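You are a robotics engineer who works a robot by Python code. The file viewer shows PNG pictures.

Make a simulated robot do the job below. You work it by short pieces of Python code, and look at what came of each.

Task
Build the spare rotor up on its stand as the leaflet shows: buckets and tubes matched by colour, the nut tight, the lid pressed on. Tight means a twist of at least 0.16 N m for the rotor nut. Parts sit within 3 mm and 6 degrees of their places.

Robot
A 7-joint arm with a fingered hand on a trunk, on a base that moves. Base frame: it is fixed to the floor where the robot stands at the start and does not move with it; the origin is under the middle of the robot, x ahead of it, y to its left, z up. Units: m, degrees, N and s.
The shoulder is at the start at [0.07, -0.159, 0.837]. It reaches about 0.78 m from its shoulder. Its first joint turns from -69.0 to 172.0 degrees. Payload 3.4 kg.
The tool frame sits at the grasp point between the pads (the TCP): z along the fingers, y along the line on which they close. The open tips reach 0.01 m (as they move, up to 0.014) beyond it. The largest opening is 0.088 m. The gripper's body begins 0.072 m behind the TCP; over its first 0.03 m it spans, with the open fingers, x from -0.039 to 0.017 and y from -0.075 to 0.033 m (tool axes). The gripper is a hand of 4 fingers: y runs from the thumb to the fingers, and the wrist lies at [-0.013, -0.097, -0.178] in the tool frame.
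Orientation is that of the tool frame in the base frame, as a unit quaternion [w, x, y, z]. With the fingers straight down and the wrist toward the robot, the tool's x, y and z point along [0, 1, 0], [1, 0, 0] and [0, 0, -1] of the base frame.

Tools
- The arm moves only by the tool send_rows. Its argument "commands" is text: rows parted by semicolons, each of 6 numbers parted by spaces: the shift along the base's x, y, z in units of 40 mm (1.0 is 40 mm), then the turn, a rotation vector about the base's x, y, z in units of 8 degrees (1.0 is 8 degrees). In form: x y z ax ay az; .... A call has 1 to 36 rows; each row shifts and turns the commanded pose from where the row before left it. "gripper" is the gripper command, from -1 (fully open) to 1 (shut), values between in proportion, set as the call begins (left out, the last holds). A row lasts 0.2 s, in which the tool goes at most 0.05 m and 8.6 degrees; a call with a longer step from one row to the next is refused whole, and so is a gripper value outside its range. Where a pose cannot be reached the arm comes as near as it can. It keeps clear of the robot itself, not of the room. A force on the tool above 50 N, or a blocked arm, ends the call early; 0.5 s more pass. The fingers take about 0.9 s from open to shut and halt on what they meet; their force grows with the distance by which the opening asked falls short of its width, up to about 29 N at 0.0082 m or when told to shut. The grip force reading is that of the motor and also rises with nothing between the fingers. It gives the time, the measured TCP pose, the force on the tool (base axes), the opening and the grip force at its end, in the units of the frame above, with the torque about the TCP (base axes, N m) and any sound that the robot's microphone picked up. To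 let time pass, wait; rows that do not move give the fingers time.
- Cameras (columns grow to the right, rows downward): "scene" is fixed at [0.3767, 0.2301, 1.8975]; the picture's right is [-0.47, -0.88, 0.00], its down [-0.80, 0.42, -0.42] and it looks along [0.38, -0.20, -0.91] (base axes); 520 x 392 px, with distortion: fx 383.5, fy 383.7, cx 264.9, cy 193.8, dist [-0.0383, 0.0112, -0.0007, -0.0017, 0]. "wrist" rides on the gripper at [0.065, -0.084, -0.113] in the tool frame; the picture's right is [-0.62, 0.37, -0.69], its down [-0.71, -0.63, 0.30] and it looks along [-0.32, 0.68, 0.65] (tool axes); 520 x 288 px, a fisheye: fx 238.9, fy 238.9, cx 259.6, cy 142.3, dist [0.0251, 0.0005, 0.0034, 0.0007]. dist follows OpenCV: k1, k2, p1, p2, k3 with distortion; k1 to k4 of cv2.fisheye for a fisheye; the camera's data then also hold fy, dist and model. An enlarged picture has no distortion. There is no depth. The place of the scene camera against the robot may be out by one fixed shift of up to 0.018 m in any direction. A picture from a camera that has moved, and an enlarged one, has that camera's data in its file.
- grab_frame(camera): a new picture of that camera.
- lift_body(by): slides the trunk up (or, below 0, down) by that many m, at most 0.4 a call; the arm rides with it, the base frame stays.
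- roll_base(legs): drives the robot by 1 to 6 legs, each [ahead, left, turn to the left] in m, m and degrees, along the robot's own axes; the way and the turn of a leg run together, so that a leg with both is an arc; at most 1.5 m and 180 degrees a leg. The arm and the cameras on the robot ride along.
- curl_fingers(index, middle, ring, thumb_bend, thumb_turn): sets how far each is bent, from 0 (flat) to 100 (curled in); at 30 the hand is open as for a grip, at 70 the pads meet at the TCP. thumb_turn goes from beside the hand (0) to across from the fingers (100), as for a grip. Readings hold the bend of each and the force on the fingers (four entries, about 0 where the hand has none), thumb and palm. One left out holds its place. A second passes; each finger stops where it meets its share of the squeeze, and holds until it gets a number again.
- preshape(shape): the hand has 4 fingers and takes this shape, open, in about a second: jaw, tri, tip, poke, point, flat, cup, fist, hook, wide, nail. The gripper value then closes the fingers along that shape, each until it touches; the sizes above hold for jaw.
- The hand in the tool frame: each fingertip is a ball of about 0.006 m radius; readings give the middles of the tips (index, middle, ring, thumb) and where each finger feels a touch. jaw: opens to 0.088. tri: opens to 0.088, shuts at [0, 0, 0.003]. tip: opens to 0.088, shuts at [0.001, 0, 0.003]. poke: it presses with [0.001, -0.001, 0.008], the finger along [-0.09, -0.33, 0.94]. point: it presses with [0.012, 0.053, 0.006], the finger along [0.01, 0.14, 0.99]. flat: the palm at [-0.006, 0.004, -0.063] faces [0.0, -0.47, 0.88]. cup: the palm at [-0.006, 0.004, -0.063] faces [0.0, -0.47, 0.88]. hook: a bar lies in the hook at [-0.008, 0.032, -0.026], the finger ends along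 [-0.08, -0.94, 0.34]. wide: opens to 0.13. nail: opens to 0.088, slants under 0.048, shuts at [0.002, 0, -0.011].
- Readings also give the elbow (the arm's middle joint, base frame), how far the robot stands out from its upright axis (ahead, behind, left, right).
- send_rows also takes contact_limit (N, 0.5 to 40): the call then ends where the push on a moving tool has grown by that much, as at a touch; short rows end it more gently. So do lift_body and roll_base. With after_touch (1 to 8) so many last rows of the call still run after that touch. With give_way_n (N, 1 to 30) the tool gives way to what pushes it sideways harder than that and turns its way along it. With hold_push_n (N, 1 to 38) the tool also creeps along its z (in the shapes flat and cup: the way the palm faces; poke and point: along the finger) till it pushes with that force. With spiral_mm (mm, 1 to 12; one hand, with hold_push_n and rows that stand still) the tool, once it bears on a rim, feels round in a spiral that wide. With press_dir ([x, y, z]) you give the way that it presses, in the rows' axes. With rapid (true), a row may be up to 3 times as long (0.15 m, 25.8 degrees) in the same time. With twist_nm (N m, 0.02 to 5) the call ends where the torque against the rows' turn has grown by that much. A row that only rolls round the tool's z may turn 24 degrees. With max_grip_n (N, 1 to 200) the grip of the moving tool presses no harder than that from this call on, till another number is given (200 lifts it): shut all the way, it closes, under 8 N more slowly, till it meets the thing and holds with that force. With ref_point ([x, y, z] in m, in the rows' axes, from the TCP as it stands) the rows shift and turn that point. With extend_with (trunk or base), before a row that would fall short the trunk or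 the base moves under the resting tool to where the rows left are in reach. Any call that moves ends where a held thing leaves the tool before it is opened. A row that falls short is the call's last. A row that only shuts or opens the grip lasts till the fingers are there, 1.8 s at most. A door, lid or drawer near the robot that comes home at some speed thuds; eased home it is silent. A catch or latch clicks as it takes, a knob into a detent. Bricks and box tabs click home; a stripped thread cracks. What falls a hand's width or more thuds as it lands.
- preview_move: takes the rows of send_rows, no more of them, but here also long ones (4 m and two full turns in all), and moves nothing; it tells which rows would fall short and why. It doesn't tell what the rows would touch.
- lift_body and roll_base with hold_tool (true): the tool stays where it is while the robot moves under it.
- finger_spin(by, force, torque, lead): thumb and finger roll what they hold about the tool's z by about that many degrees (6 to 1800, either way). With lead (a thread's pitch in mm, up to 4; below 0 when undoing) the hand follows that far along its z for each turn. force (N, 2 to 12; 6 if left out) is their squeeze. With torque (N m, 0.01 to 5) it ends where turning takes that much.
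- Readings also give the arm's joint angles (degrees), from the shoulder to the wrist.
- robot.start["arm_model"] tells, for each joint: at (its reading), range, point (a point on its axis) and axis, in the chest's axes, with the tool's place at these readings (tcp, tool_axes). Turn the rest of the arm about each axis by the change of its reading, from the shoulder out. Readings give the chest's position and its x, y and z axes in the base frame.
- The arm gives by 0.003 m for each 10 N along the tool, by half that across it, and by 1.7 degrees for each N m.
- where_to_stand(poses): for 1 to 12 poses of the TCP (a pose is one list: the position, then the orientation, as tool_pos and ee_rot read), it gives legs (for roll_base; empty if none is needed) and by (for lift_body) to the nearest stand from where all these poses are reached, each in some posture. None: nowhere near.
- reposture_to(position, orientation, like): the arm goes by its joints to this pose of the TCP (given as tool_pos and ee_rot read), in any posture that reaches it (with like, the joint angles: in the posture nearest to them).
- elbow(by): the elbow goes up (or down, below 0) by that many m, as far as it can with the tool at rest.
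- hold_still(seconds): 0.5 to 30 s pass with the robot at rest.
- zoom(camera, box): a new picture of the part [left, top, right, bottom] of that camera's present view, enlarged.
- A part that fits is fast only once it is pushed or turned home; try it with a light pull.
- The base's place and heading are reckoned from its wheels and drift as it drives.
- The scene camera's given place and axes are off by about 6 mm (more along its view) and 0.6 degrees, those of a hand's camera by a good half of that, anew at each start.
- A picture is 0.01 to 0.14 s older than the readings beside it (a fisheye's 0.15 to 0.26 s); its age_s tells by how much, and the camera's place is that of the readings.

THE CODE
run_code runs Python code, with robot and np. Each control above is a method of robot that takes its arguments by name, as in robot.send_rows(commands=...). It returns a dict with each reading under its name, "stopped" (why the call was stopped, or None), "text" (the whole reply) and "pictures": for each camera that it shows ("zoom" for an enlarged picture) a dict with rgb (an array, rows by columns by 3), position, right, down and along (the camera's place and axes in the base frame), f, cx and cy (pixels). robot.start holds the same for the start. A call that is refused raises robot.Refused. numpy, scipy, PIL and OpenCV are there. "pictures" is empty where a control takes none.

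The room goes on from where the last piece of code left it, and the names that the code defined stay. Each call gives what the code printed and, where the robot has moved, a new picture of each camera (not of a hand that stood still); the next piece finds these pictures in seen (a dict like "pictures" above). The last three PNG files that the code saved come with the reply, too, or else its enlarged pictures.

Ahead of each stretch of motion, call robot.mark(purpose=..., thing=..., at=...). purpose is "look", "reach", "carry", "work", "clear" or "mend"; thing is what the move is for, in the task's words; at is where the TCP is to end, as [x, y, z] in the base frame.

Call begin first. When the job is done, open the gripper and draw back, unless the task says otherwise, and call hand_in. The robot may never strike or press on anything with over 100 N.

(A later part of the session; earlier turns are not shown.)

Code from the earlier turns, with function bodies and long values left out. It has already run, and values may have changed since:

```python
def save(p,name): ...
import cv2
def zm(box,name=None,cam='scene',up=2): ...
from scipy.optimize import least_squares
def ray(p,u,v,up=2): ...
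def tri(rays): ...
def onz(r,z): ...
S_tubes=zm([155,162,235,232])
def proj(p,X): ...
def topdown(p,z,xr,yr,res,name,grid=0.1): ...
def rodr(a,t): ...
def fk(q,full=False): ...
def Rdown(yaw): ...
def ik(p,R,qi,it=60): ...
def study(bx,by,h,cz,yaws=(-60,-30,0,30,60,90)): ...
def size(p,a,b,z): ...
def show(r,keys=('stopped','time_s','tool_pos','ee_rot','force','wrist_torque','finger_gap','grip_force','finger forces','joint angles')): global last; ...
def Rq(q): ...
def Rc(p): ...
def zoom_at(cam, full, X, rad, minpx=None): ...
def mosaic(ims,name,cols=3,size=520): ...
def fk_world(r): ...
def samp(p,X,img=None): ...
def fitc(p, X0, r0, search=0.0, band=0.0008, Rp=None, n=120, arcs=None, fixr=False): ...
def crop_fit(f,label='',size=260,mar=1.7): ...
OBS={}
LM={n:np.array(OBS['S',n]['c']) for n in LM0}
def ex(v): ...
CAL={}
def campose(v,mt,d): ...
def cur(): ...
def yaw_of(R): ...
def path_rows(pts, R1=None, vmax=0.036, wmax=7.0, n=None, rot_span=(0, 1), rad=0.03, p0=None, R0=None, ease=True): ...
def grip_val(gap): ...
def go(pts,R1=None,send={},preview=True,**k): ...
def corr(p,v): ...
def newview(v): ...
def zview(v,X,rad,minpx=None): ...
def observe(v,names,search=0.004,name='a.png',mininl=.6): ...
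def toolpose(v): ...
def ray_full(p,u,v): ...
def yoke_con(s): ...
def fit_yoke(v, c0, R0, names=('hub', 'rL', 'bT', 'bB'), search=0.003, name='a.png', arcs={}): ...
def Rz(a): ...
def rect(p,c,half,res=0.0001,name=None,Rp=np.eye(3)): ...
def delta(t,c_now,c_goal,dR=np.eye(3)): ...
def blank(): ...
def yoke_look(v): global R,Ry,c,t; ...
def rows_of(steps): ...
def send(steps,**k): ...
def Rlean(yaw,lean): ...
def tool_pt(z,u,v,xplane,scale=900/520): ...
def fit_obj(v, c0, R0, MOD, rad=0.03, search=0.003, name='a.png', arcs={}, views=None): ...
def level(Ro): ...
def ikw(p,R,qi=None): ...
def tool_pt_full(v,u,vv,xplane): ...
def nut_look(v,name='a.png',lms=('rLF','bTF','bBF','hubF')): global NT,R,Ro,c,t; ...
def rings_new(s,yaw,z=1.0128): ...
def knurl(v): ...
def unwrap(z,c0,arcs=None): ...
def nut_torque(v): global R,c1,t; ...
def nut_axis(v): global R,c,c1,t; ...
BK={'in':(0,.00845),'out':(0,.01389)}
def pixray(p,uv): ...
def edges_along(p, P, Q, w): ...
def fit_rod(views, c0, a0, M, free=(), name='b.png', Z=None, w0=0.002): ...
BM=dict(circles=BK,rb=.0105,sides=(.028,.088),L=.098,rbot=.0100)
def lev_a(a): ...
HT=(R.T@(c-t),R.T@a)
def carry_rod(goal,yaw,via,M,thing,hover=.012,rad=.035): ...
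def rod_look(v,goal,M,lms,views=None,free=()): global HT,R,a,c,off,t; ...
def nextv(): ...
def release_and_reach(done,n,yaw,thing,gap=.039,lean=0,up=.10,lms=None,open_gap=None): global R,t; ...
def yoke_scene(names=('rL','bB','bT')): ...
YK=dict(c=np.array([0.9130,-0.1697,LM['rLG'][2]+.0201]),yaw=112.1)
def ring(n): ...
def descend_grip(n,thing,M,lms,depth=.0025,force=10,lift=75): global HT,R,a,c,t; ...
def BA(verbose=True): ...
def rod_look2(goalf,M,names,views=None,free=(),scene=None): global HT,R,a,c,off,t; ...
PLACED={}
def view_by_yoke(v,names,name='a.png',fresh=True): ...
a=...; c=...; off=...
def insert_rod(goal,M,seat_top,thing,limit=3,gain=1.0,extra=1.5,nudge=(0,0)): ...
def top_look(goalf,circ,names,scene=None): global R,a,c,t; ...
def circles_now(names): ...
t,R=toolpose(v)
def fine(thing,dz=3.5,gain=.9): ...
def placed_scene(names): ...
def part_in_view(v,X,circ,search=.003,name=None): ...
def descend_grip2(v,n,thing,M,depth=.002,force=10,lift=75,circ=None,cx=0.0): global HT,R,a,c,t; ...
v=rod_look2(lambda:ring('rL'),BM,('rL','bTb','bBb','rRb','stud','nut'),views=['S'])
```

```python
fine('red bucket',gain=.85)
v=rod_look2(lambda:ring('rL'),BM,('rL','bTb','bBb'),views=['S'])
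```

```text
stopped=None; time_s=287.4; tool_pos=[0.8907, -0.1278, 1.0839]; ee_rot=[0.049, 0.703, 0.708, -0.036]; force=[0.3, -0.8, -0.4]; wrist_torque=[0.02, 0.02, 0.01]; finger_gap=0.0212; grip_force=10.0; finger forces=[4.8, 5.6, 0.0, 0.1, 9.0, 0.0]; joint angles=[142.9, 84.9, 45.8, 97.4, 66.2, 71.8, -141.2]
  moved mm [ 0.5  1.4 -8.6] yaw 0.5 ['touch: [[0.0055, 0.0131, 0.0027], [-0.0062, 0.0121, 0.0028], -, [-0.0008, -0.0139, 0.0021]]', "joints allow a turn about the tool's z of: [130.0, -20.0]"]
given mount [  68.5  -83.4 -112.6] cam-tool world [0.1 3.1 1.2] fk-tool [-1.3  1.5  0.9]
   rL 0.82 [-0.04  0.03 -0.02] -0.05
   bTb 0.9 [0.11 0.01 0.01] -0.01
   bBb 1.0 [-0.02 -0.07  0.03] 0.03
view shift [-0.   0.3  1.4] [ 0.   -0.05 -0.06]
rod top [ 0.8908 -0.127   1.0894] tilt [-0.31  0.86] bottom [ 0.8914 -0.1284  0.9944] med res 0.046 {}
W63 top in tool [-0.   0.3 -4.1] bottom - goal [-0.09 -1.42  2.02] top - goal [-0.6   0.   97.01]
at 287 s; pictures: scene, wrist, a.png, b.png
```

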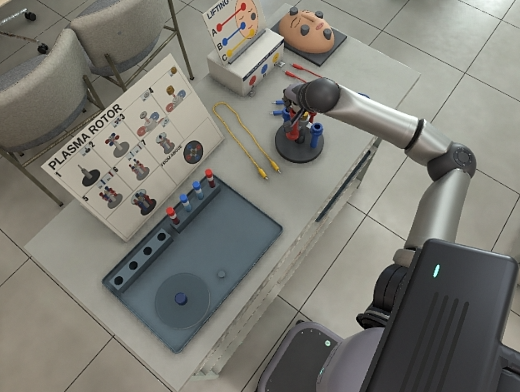

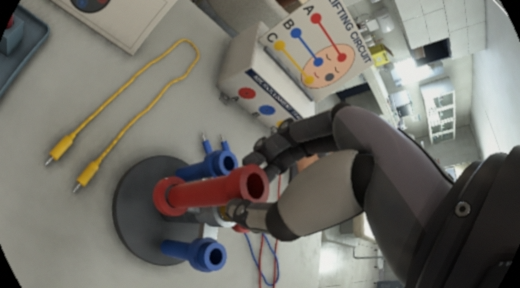

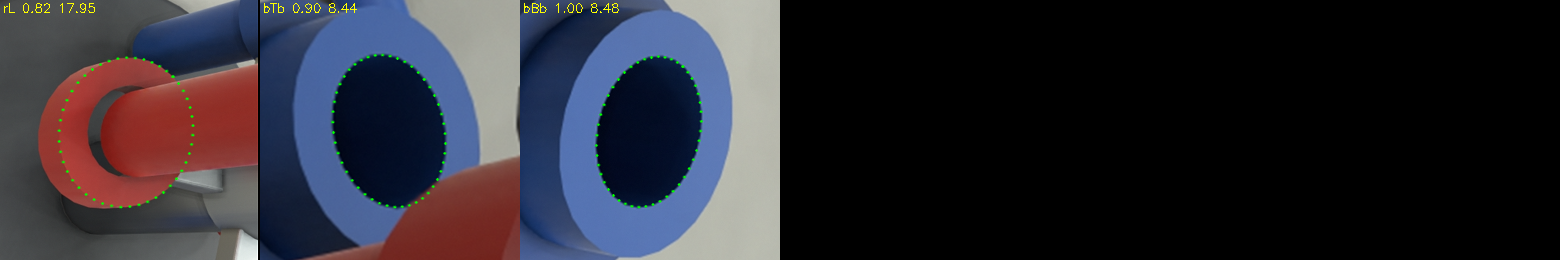

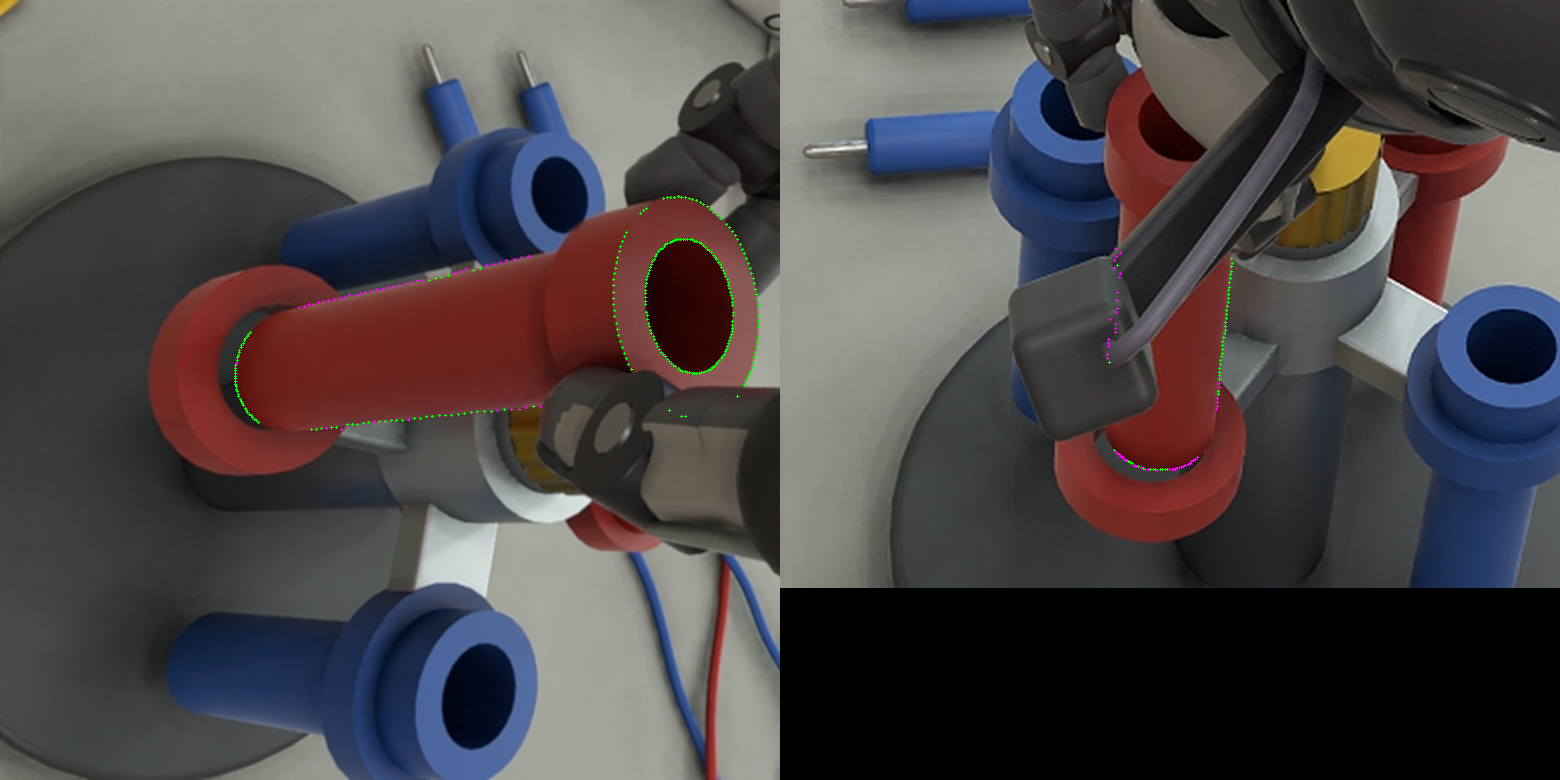

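```python
def insert_rod(goal,M,seat_top,thing,limit=3,gain=1.0,extra=1.5,nudge=(0,0)):
    ob=off*1e3;ot=(c-goal)*1e3;depth=ot[2]-seat_top*1e3;d0=float(np.clip(ob[2]-2.5,0,1.5))
    steps=[(-gain*ob[0],-gain*ob[1],-d0),(0,0,-1.5)];done=d0+1.5
    while done<ob[2]+6: steps.append((0,0,-3));done+=3
    rest=depth+extra-done;n=int(np.ceil(rest/5));dx=(ob-ot)[:2]*min(1,rest/(M['L']*1e3))
    for i in range(n):
        k=np.array(nudge)/4*(n-5<=i<n-1);steps.append((dx[0]/n+k[0],dx[1]/n+k[1],-rest/n))
    robot.mark(purpose='carry',thing=thing,at=(cur()[0]+[(nudge[0]-ot[0])/1e3,(nudge[1]-ot[1])/1e3,-depth/1e3]).round(4).tolist())
    return send(steps,contact_limit=limit)
r=insert_rod(ring('rL'),BM,.012,'red bucket',gain=1.0,extra=-1,nudge=(1.0,.5));print(r['fingertips'])
v=top_look(lambda:ring('rL'),BK,('bTb','bBb','stud','nut'))
```

```text
stopped=None; time_s=292.0; tool_pos=[0.8921, -0.1269, 1.0007]; ee_rot=[0.05, 0.704, 0.707, -0.034]; force=[0.2, 0.8, 2.2]; wrist_torque=[0.02, -0.01, 0.0]; finger_gap=0.0204; grip_force=10.2; finger forces=[7.3, 4.5, 0.0, 0.1, 9.0, 0.0]; joint angles=[135.5, 85.7, 39.1, 98.5, 59.9, 59.8, -133.3]
  moved mm [  1.4   0.9 -83.2] yaw 0.3 ['touch: [[0.0059, 0.0136, 0.006], [-0.0057, 0.012, 0.0025], -, [0.0008, -0.0144, 0.0037]]', "joints allow a turn about the tool's z of: [140.0, -20.0]"]
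[[0.0071, 0.0161, 0.0033], [-0.0084, 0.0145, 0.0031], [-0.0207, -0.0033, -0.0556], [0.0014, -0.0175, 0.0027]]
given mount [  66.7  -84.1 -111.8] cam-tool world [-0.6  1.3  0.7] fk-tool [-1.2  1.5  1. ]
   bBb 0.94 [-0. -0.  0.] 0.06
view shift [ 0.3 -0.7 -0.8] [ 0.   -0.    0.06]
object [ 0.892  -0.1265  1.0042] tilt [-1.3   2.03] med res 0.03 {('W64', 'in'): np.float64(8.43), ('W64', 'out'): np.float64(13.92)}
W64 top in tool [ 0.6 -0.3 -4.3] top - goal [ 0.57  0.48 11.82]
at 292 s; pictures: scene, wrist, a.png, b.png
```

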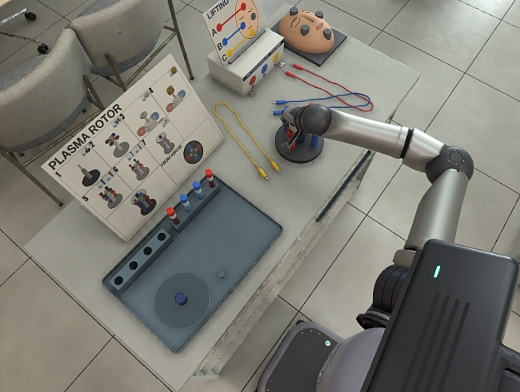

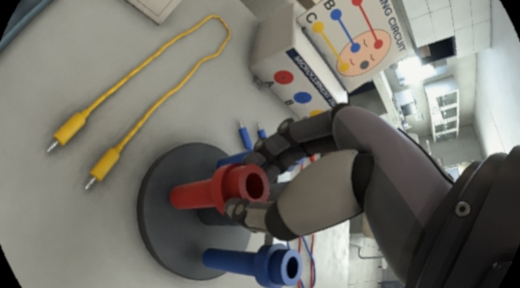

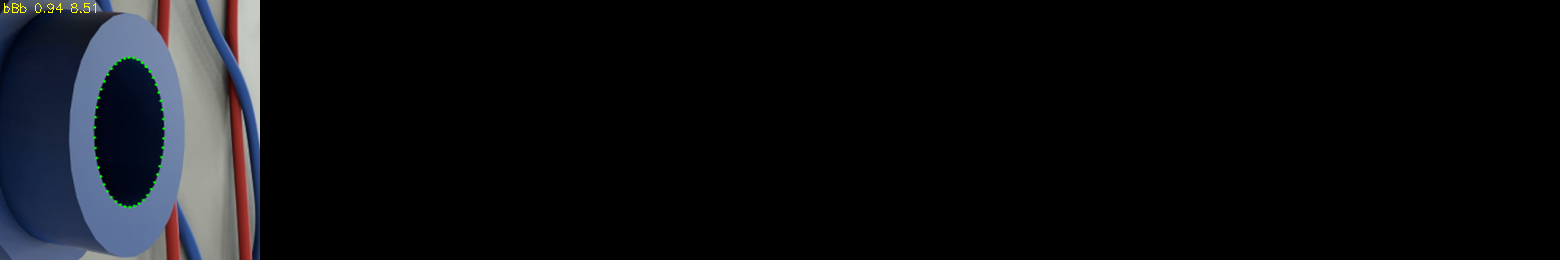

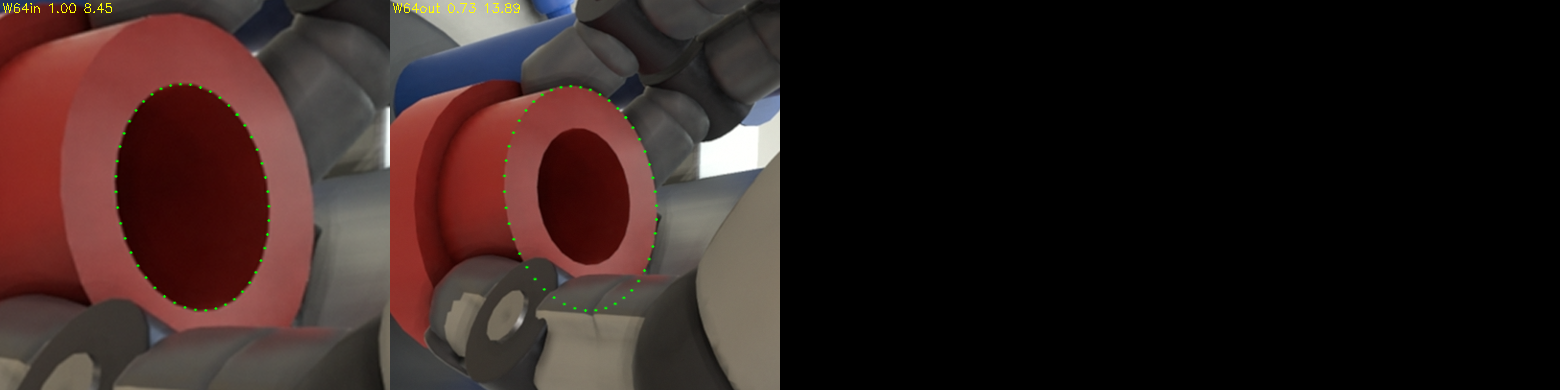

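```python
def release_and_reach(done,n,yaw,thing,gap=.039,lean=0,up=.10,lms=None,open_gap=None,lift=0.,above=.022):
    global t,R
    p=cur()[0]
    robot.mark(purpose='clear',thing=done,at=(p+[0,0,.07]).round(4).tolist())
    r=send([(0,0,lift),(0,0,0),(0,0,0)] if lift else [(0,0,0)],gripper=grip_val(open_gap or gap))
    tgt=LM[n]+[0,0,above];R1=Rlean(yaw,lean);p=cur()[0]
    robot.mark(purpose='reach',thing=thing,at=tgt.round(4).tolist())
    zt=max(p[2]+up,1.105)
    rows=path_rows([[p[0],p[1],zt],[tgt[0]-.004,tgt[1]-.01,tgt[2]+.06],tgt],R1,vmax=.04,rad=.04,rot_span=(.18,.86))
    pv=robot.preview_move(commands=rows)
    if 'every row is in reach' not in pv['text']: print(pv['text']);raise RuntimeError
    r=show(robot.send_rows(commands=rows+'; 0 0 0 0 0 0',gripper=grip_val(gap)));print('miss',((np.array(r['tool_pos'])-tgt)*1e3).round(1),r['fingertips'])
    v=nextv();newview(v)
    if lms: observe(v,lms,search=.004,name='a.png');BA(False)
    t,R=toolpose(v);print(v,'seen',[k[1] for k in OBS if k[0]==v],'part in tool',(R.T@(LM[n]-t)*1e3).round(1),'view',(CAL.get(v,np.zeros(6))[:3]*1e3).round(1));return v
v=release_and_reach('red bucket','t4',5,'red tube',gap=.037,lms=['t1','t2','t3','t4'],lift=1.5)
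yoke_scene(('rL','bB'));placed_scene(('rR','bT','bB','rL'))
zm([268,95,340,165],'b.png');mosaic([zview(v,LM['t4']-[0,0,.02],.035),zview(v,LM['t3']-[0,0,.02],.035)],'c.png',2,700)
```

```text
stopped=None; time_s=293.2; tool_pos=[0.8917, -0.1277, 1.0007]; ee_rot=[0.05, 0.704, 0.708, -0.035]; force=[-0.3, 0.2, -0.6]; wrist_torque=[-0.01, -0.03, -0.02]; finger_gap=0.0365; grip_force=0.1; finger forces=[0.0, 0.1, 0.0, 0.1, 0.1, 0.0]; joint angles=[135.6, 85.8, 39.2, 98.4, 60.1, 59.9, -133.7]
  moved mm [-0.4 -0.8  0. ] yaw 0.4 ['mean force: [-0.1, -0.09, 1.14]', "joints allow a turn about the tool's z of: [140.0, -20.0]"]
stopped=None; time_s=296.2; tool_pos=[0.8869, 0.1343, 1.024]; ee_rot=[0.001, 0.677, 0.736, 0.002]; force=[0.1, -0.1, 0.6]; wrist_torque=[0.0, 0.06, 0.02]; finger_gap=0.0362; grip_force=0.0; finger forces=[0.0, 0.0, 0.0, 0.0, 0.0, 0.0]; joint angles=[118.7, 45.6, 50.1, 91.0, 72.3, 56.8, -104.8]
miss [1.1 2.4 0.6] [[0.0062, 0.0242, 0.0034], [-0.0085, 0.0241, 0.0032], [-0.021, -0.0059, -0.0471], [0.0003, -0.0251, 0.0026]]
given mount [  66.5  -82.8 -111.3] cam-tool world [0.6 1.1 0.3] fk-tool [-1.4  0.2 -1.5]
cost 57.9 n 193 mount [-0.1  0.9  0.7] [-0.14  0.03 -0.31]
W65 seen ['t1', 't2', 't3'] part in tool [-2.5 -1.4 22.9] view [0.1 0.2 0.2]
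yoke in scene [ 0.9116 -0.1757  1.0125] yaw 111.94 ['rL', 'bB'] res 0.89
rR [ 1.97  1.15 12.  ] 9.06 0.575
bT [ 1.54  2.07 12.  ] 8.03 0.6916666666666667
bB [-0.79 -2.23 12.  ] 8.47 0.6833333333333333
rL [ 2.14  1.93 12.  ] 9.06 0.7083333333333334
at 296 s; pictures: scene, wrist, a.png, b.png, c.png
```

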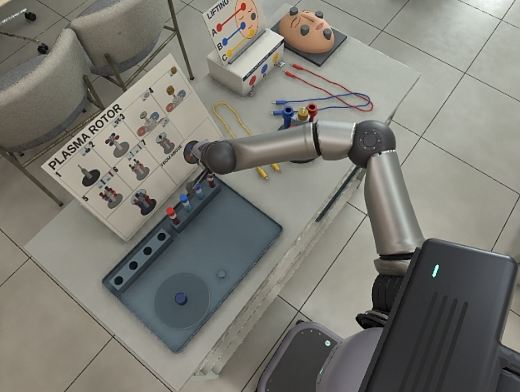

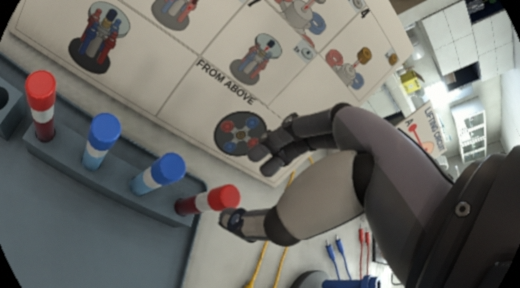

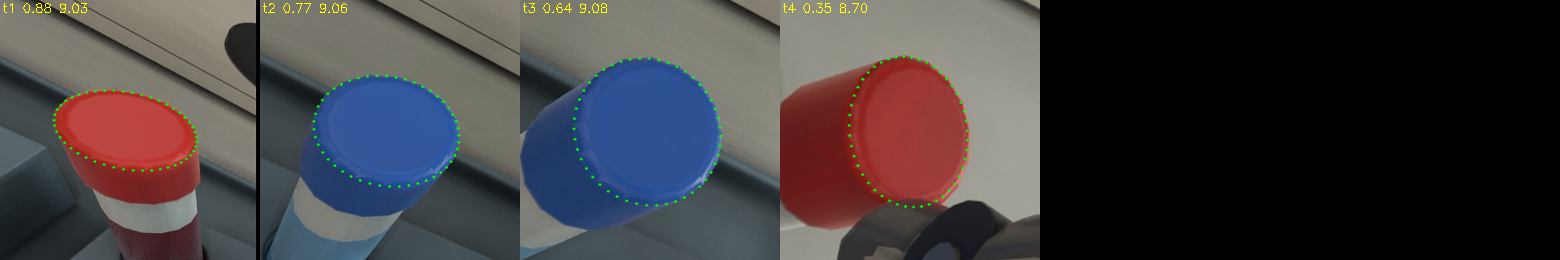

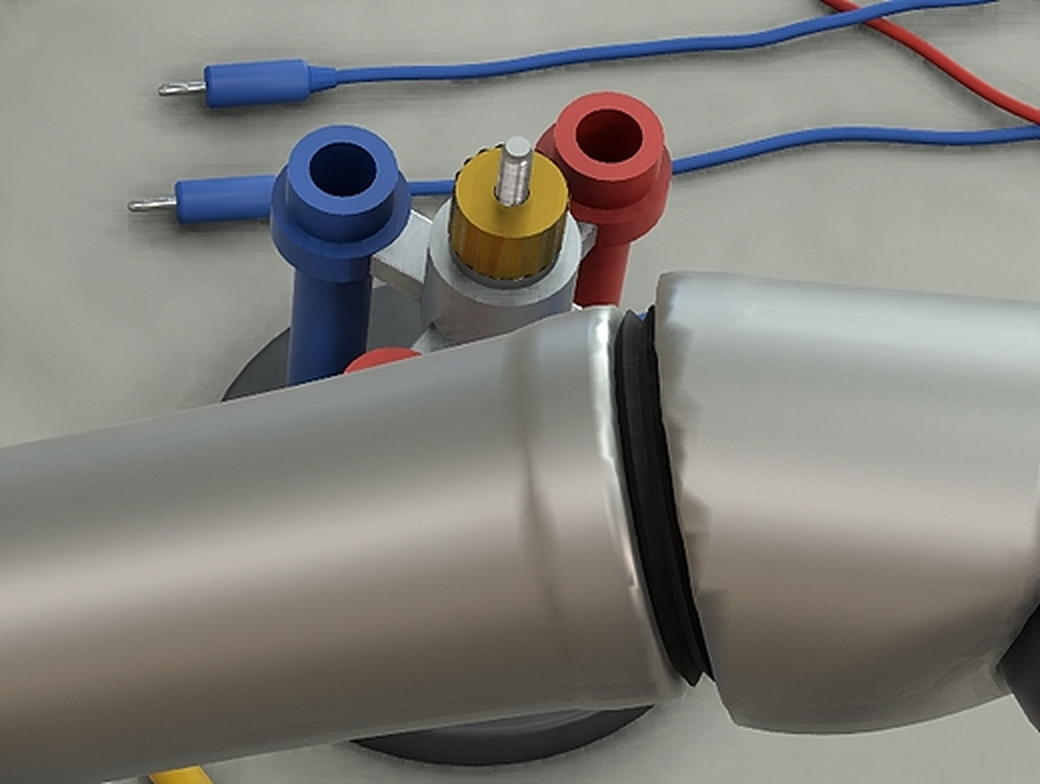

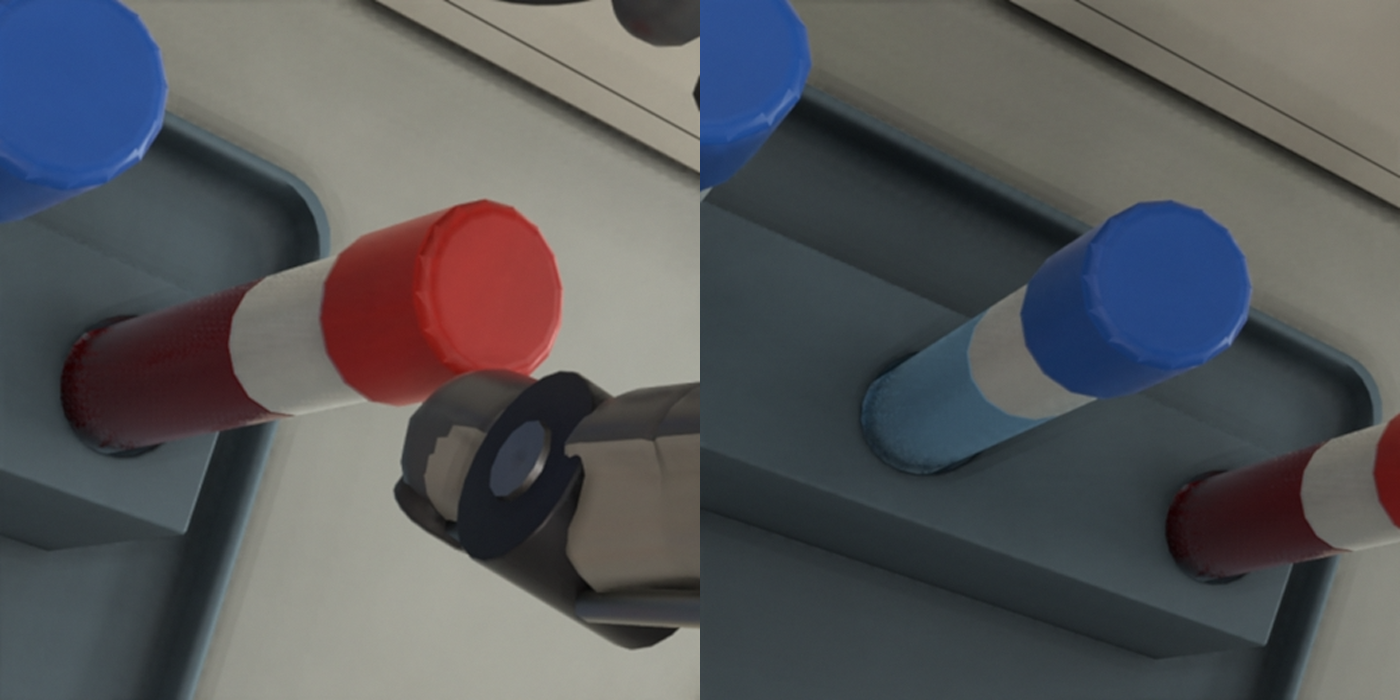

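```python
YK.update(c=np.array([0.9126,-0.1701,YK['c'][2]]),yaw=115.3);BT={}
def bucket_scene(names):
    for n in names:
        X=BT.get(n,ring(n)+[0,0,.012]);f=fitc(zview('S',X,.022),X,.00845,search=.003)
        ok=f and f['inl']>.9 and abs(f['r']-.00847)<.00012
        if ok: BT[n]=f['c']
        print(n,ok,f and (f['c'].round(4),round(f['r']*1e3,2),round(f['inl'],2)))
bucket_scene(('rR','bT'))
def fit_tube(views,c0,a0,M,free=(),name='b.png',Z=None,w0=.002,fixpose=False,prior=None):
    # M: dict of numbers; SID: (h0,h1,radius key); RIM: (h key, r key, +1 near / -1 far); optional ball end
    c=np.array(c0);a=np.array(a0);M=dict(M);Z=Z or {v:zview(v,c-a*M['L']*.45,M['L']*.56) for v in views}
    def frame(a):
        x=np.cross([0,1,0],a);x/=np.linalg.norm(x);return np.array([x,np.cross(a,x),a]).T
    for it,w in enumerate((w0,.001,.0006,.0005)):
        Ro=frame(a);D=[]
        for v,p in Z.items():
            o=p['position'];u=(o-c)-((o-c)@a)*a;du=np.linalg.norm(u);u/=du;n=np.cross(a,u);px=np.linalg.norm(o-c)/p['f'];wp=max(2.5,w/px)
            for h0,h1,rk in M['SID']:
                hs=np.linspace(h0,h1,max(8,int((h1-h0)/.0015)));sa=M[rk]/du
                for sg in (1,-1):
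                    e=sa*u+sg*np.sqrt(1-sa*sa)*n;P=c-hs[:,None]*a+M[rk]*e;D.append((('side',rk),v,pixray(p,edges_along(p,P,P+.001*e,wp))))
            for hk,rk,sg in M['RIM']:
                th=np.radians(np.linspace(-65,65,30));E=sg*np.cos(th)[:,None]*u+np.sin(th)[:,None]*n;P=c-M[hk]*a+M[rk]*E
                D.append((('rim',hk,rk),v,pixray(p,edges_along(p,P,P+.001*E,wp))))
            if M.get('ball'):
                q=c-(M['L']-M['rb'])*a;d=(q-o)/np.linalg.norm(q-o);dn=-a+(a@d)*d;dn/=np.linalg.norm(dn);th=np.radians(np.linspace(-70,70,40))
                E=np.cos(th)[:,None]*dn+np.sin(th)[:,None]*np.cross(d,dn);P=q+M['rb']*E;D.append((('ball',),v,pixray(p,edges_along(p,P,P+.001*E,wp))))
        def res(x):
            cc=c+x[:3];aa=Ro@ex([x[3],x[4],0])[:,2];MM=dict(M);MM.update({k:M[k]+x[5+i] for i,k in enumerate(free)});out=[]
            for kind,v,d in D:
                o=Z[v]['position']
                if kind[0]=='side': nn=np.cross(d,aa);e=np.abs(nn@(cc-o))/np.linalg.norm(nn,axis=1)-MM[kind[1]]
                elif kind[0]=='ball': e=np.linalg.norm(np.cross(d,cc-(MM['L']-MM['rb'])*aa-o),axis=1)-MM['rb']
                else: q=cc-MM[kind[1]]*aa;e=np.linalg.norm(o+d*(((q-o)@aa)/(d@aa))[:,None]-q,axis=1)-MM[kind[2]]
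                out.append(e*(.7 if v=='S' else 1))
            if fixpose: out.append(np.r_[cc-c0,(aa-a0)*.1]*30)
            return np.concatenate(out)*1e3
        o=least_squares(res,np.zeros(5+len(free)),loss='cauchy' if not fixpose else 'soft_l1',f_scale=.12,x_scale=1e-3)
        c=c+o.x[:3];a=Ro@ex([o.x[3],o.x[4],0])[:,2];M.update({k:M[k]+o.x[5+i] for i,k in enumerate(free)})
    if name:
        ims=[]
        for v,p in Z.items():
            im=cv2.resize(p['rgb'],None,fx=1.5,fy=1.5,interpolation=cv2.INTER_CUBIC);k=0
            for kind,vv,d in D:
                if vv==v and len(d):
                    for uv,e in zip(proj(p,p['position']+d),o.fun[k:k+len(d)]): cv2.circle(im,tuple(np.round((uv+.5)*1.5-.5).astype(int)),1,(0,255,0) if abs(e)<.2 else (255,0,255),-1)
                k+=len(d)
            ims.append(im)
        mosaic(ims,name,2,780)
    print('tube top',c,'tilt',np.degrees(a[:2]).round(2),'bottom',c-M['L']*a,'med res',np.median(np.abs(o.fun)).round(3),{k:round(M[k]*1e3,2) for k in free})
    return c,a,M
TM=dict(L=.115,rb=.0076,rc=.009,rt=.009,ht=0.,hc=.016,hl=.036,SID=[(.002,.014,'rc'),(.024,.07,'rb')],RIM=[('ht','rt',-1),('hc','rc',1),('hl','rb',1)])
for n in ('t3','t2'):
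    c_,a_2,M_=fit_tube([v,'S'],LM[n],np.array([0,0,1.]),TM,free=('rb','rc','hc','hl'),Z={v:zview(v,LM[n]-[0,0,.03],.04),'S':corr(S_tubes,'S')},name=n+'.png',w0=.0015);print(((c_-LM[n])*1e3).round(2))
```

```text
rR True (array([ 0.9332, -0.2141,  1.0044]), np.float64(8.47), np.float64(1.0))
bT True (array([ 0.9566, -0.1496,  1.0044]), np.float64(8.48), np.float64(1.0))
tube top [0.8687 0.1754 1.    ] tilt [-0.48  0.12] bottom [0.8697 0.1751 0.885 ] med res 0.058 {'rb': np.float64(8.09), 'rc': np.float64(9.19), 'hc': np.float64(16.77), 'hl': np.float64(37.44)}
[ 0.7  -0.08 -1.31]
tube top [0.8504 0.219  1.0011] tilt [0.05 0.11] bottom [0.8503 0.2188 0.8861] med res 0.082 {'rb': np.float64(7.96), 'rc': np.float64(9.1), 'hc': np.float64(16.29), 'hl': np.float64(36.7)}
[ 0.17  0.03 -0.2 ]
at 296 s; pictures: t3.png, t2.png
```

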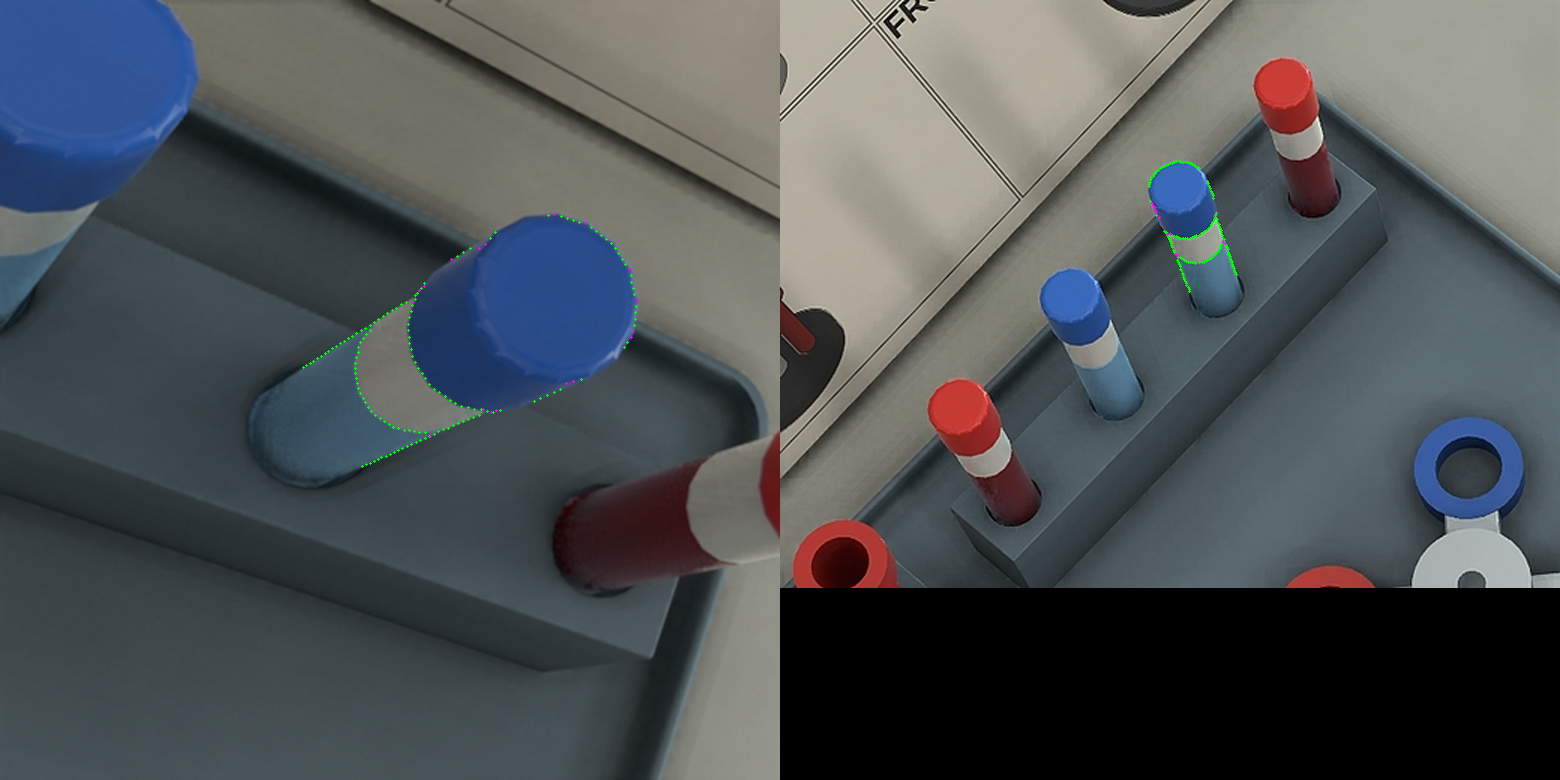

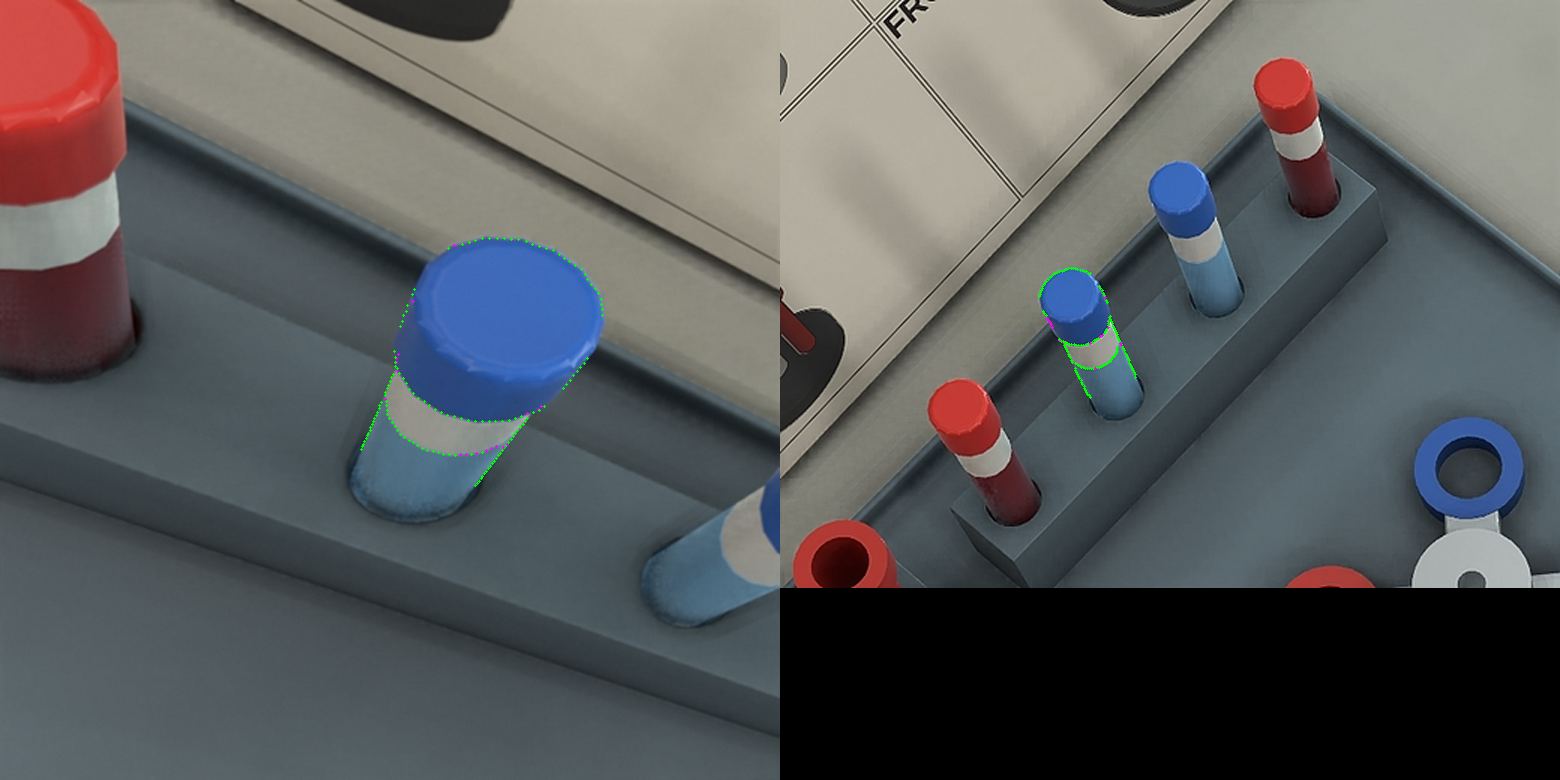

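```python
TM.update(rb=.0080,rc=.0091,hc=.0163,hl=.0367)
def tube_pick(v,n,thing,lms,depth=.004,force=8,lift=75):
    global t,R,c,a,HT
    t,R=toolpose(v);want=np.array([0,0.0,-depth]);tgt=cur()[0]+(LM[n]-R@want)-t
    robot.mark(purpose='reach',thing=thing,at=tgt.round(4).tolist())
    r=go([tgt],None,n=4,send=dict(contact_limit=4,gripper=grip_val(.031)))
    v=nextv();newview(v);observe(v,lms,search=.003,name='a.png',mininl=.5);BA(False)
    t,R=toolpose(v);e=R.T@(LM[n]-t)*1e3
    c,a,_=fit_tube([v],LM[n],np.array([0,0,1.]),dict(TM,SID=[(.002,.014,'rc'),(.024,.065,'rb')]),name='c.png');e2=R.T@(c-t)*1e3;print('part in tool',e.round(1),'own fit',e2.round(1))
    assert r['stopped'] is None and np.abs(e[:2]).max()<2.8 and np.abs(e2-e).max()<3
    dd=R@(e-want*1e3);dd=np.where(np.abs(dd)>.7,dd*.8,0)
    r=send([dd,(0,0,0),(0,0,0),(0,0,0)],gripper=1,max_grip_n=force);print(r['fingertips'])
    assert r['grip_force']>1
    robot.mark(purpose='carry',thing=thing,at=(cur()[0]+[0,0,lift/1e3]).round(4).tolist())
    r=send([(0,0,lift*k/75) for k in (6,12,16,18,15,8,0)]);print(r['fingertips'])
    v=nextv();newview(v);t,R=toolpose(v);return v
v=tube_pick(v,'t4','red tube',['t1','t2','t3'])
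c=t+R@np.array([0,0,-.004]);mosaic([zview(v,c-[0,0,.05],.065),zview(v,c-[0,0,.11],.02)],'b.png',2,780)
```

```text
stopped=None; time_s=297.9; tool_pos=[0.8849, 0.1313, 0.9966]; ee_rot=[0.001, 0.677, 0.736, 0.002]; force=[0.0, 0.4, -0.3]; wrist_torque=[-0.03, -0.02, 0.0]; finger_gap=0.0323; grip_force=0.0; finger forces=[0.1, 0.0, 0.0, 0.0, 0.1, 0.0]; joint angles=[115.4, 46.3, 50.1, 91.7, 68.4, 55.1, -102.0]
  rows 4 miss mm [-0.9 -0.4 -0.5] yaw 4.8 tilt [0.24 0.09] ["joints allow a turn about the tool's z of: [100.0, -40.0]"]
given mount [  66.9  -83.7 -112.2] cam-tool world [-0.4  1.4  1.2] fk-tool [-0.9  0.1 -0.9]
cost 58.3 n 196 mount [-0.1  0.9  0.7] [-0.14  0.03 -0.31]
tube top [0.8859 0.1319 1.0014] tilt [0.36 0.07] bottom [0.8851 0.1318 0.8864] med res 0.109 {}
part in tool [ 0.5  0.4 -4.8] own fit [ 0.5  0.5 -4.8]
stopped=None; time_s=299.9; tool_pos=[0.8853, 0.1312, 0.9968]; ee_rot=[0.001, 0.677, 0.736, 0.002]; force=[0.4, 0.6, 0.3]; wrist_torque=[-0.02, -0.04, -0.01]; finger_gap=0.0122; grip_force=5.3; finger forces=[2.7, 2.6, 0.0, 0.1, 5.4, 0.0]; joint angles=[115.6, 46.5, 50.1, 91.9, 68.4, 55.2, -102.0]
  moved mm [ 0.4 -0.1  0.2] yaw 4.8 ['mean force: [0.06, 0.18, 0.16]', 'touch: [[0.005, 0.0066, 0.0028], [-0.0046, 0.0058, 0.0029], -, [0.001, -0.0101, 0.0024]]', "joints allow a turn about the tool's z of: [100.0, -40.0]"]
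[[0.0073, 0.0116, 0.0028], [-0.0073, 0.0096, 0.0022], [-0.0207, -0.0065, -0.0516], [0.0002, -0.0144, 0.0024]]
stopped=None; time_s=301.6; tool_pos=[0.8848, 0.129, 1.0722]; ee_rot=[0.001, 0.677, 0.736, 0.002]; force=[0.0, -0.5, -0.4]; wrist_torque=[0.02, -0.05, 0.01]; finger_gap=0.0122; grip_force=5.5; finger forces=[2.5, 2.6, 0.0, 0.0, 5.3, 0.1]; joint angles=[123.5, 46.8, 52.6, 90.9, 77.0, 61.6, -110.2]
  moved mm [-0.5 -2.2 75.4] yaw 4.8 ['touch: [[0.0053, 0.0067, 0.0029], [-0.0038, 0.0058, 0.003], -, [-0.0003, -0.0097, 0.0026]]', "joints allow a turn about the tool's z of: [100.0, -40.0]"]
[[0.0073, 0.0116, 0.0028], [-0.0073, 0.0096, 0.0022], [-0.0209, -0.0046, -0.0547], [0.0002, -0.0144, 0.0024]]
given mount [  67.8  -81.9 -111.5] cam-tool world [1.4 2.5 0.5] fk-tool [-1.1  1.9 -0.8]
at 302 s; pictures: scene, wrist, a.png, c.png, b.png
```

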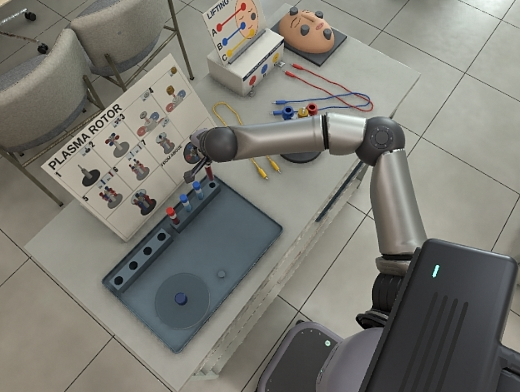

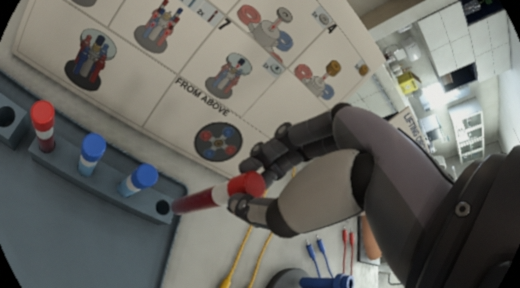

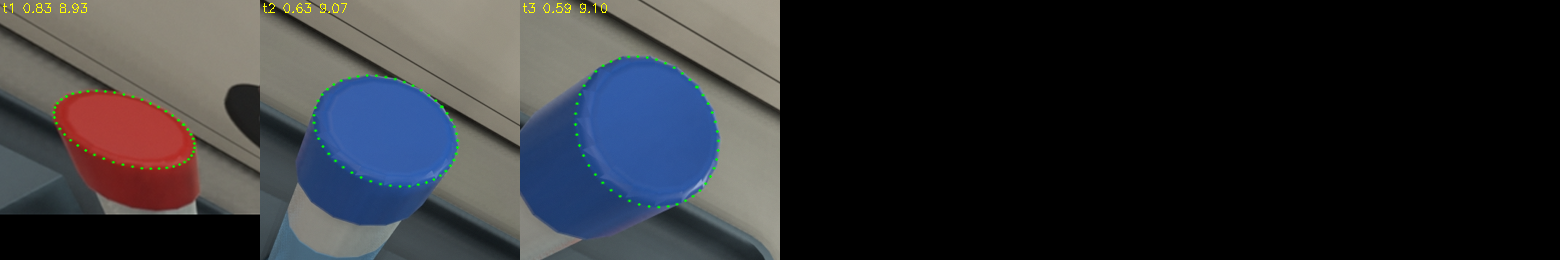

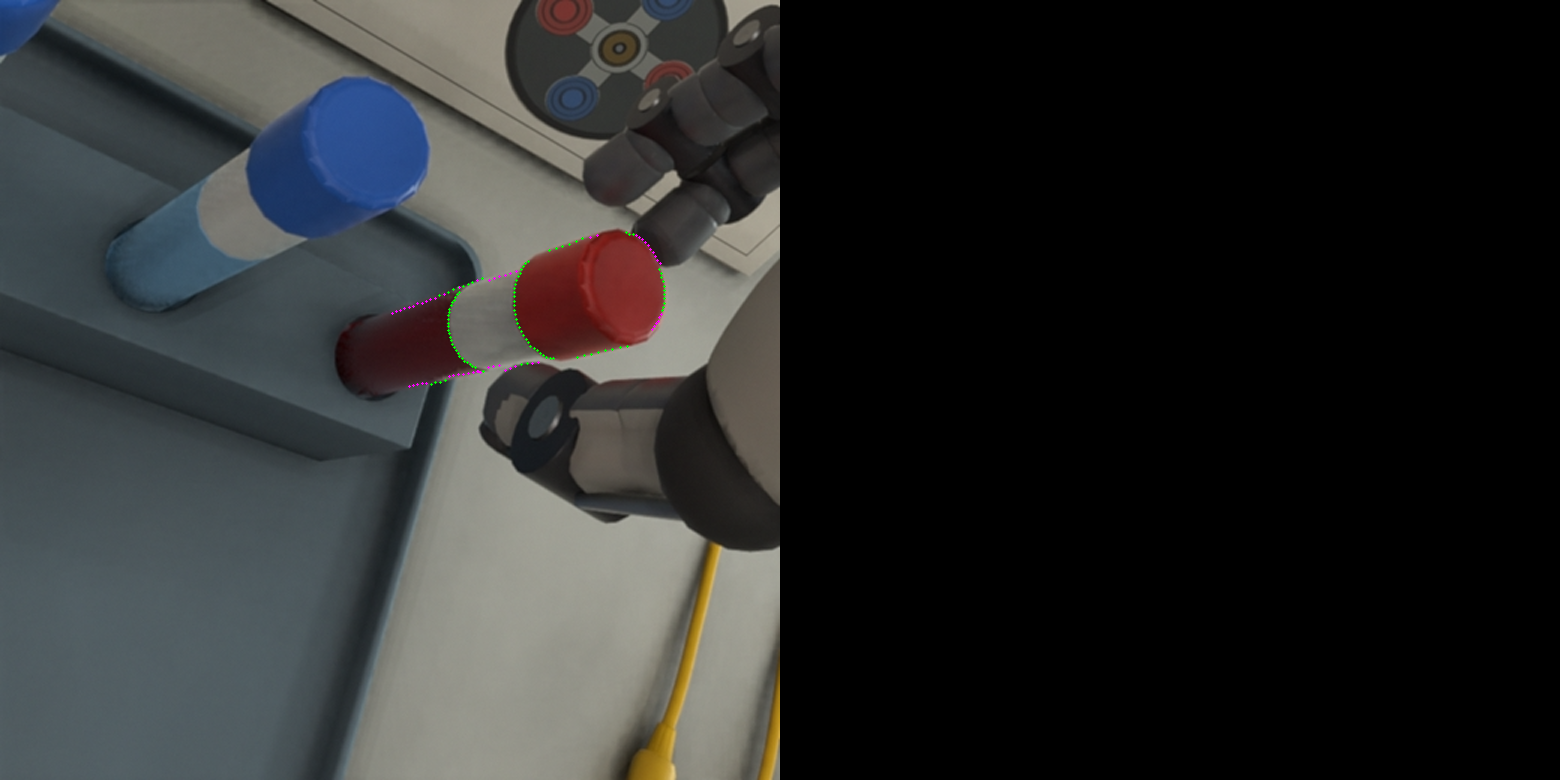

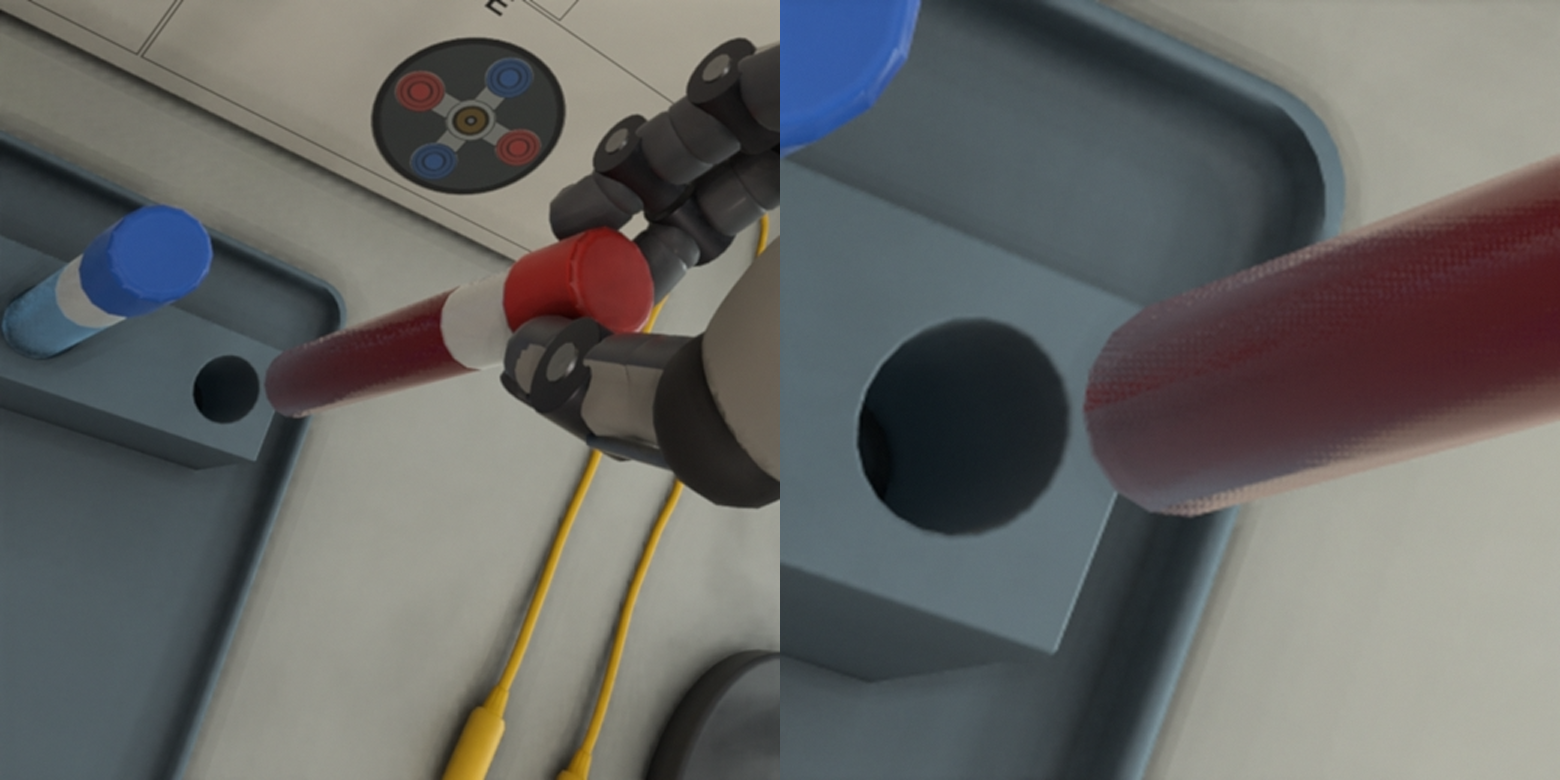

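```python
import inspect
print(TM); print(BT); print(PLACED); print(v); print(cur())
```

```text
{'L': 0.115, 'rb': 0.008, 'rc': 0.0091, 'rt': 0.009, 'ht': 0.0, 'hc': 0.0163, 'hl': 0.0367, 'SID': [(0.002, 0.014, 'rc'), (0.024, 0.07, 'rb')], 'RIM': [('ht', 'rt', -1), ('hc', 'rc', 1), ('hl', 'rb', 1)]}
{'rR': array([ 0.9332, -0.2141,  1.0044]), 'bT': array([ 0.9566, -0.1496,  1.0044])}
{'rRb': array([0.002 , 0.0011, 0.012 ]), 'bTb': array([0.0015, 0.0021, 0.012 ]), 'bBb': array([-0.0008, -0.0022,  0.012 ]), 'rLb': array([0.0021, 0.0019, 0.012 ])}
W67
(array([0.8848, 0.129 , 1.0722]), array([[-0.0834,  0.9965,  0.0042],
       [ 0.9965,  0.0834,  0.0016],
       [ 0.0012,  0.0043, -1.    ]]))
at 302 s; pictures: none, as the robot has not moved
```

```python
from PIL import Image
a_=robot.grab_frame(camera='scene')['pictures']['scene']['rgb'];b_=robot.grab_frame(camera='wrist')['pictures']['wrist']['rgb']
Image.fromarray(a_).resize((1300,980),Image.LANCZOS).save('a.png');Image.fromarray(b_).resize((1300,720),Image.LANCZOS).save('b.png')
```

```text
at 302 s; pictures: a.png, b.png
```

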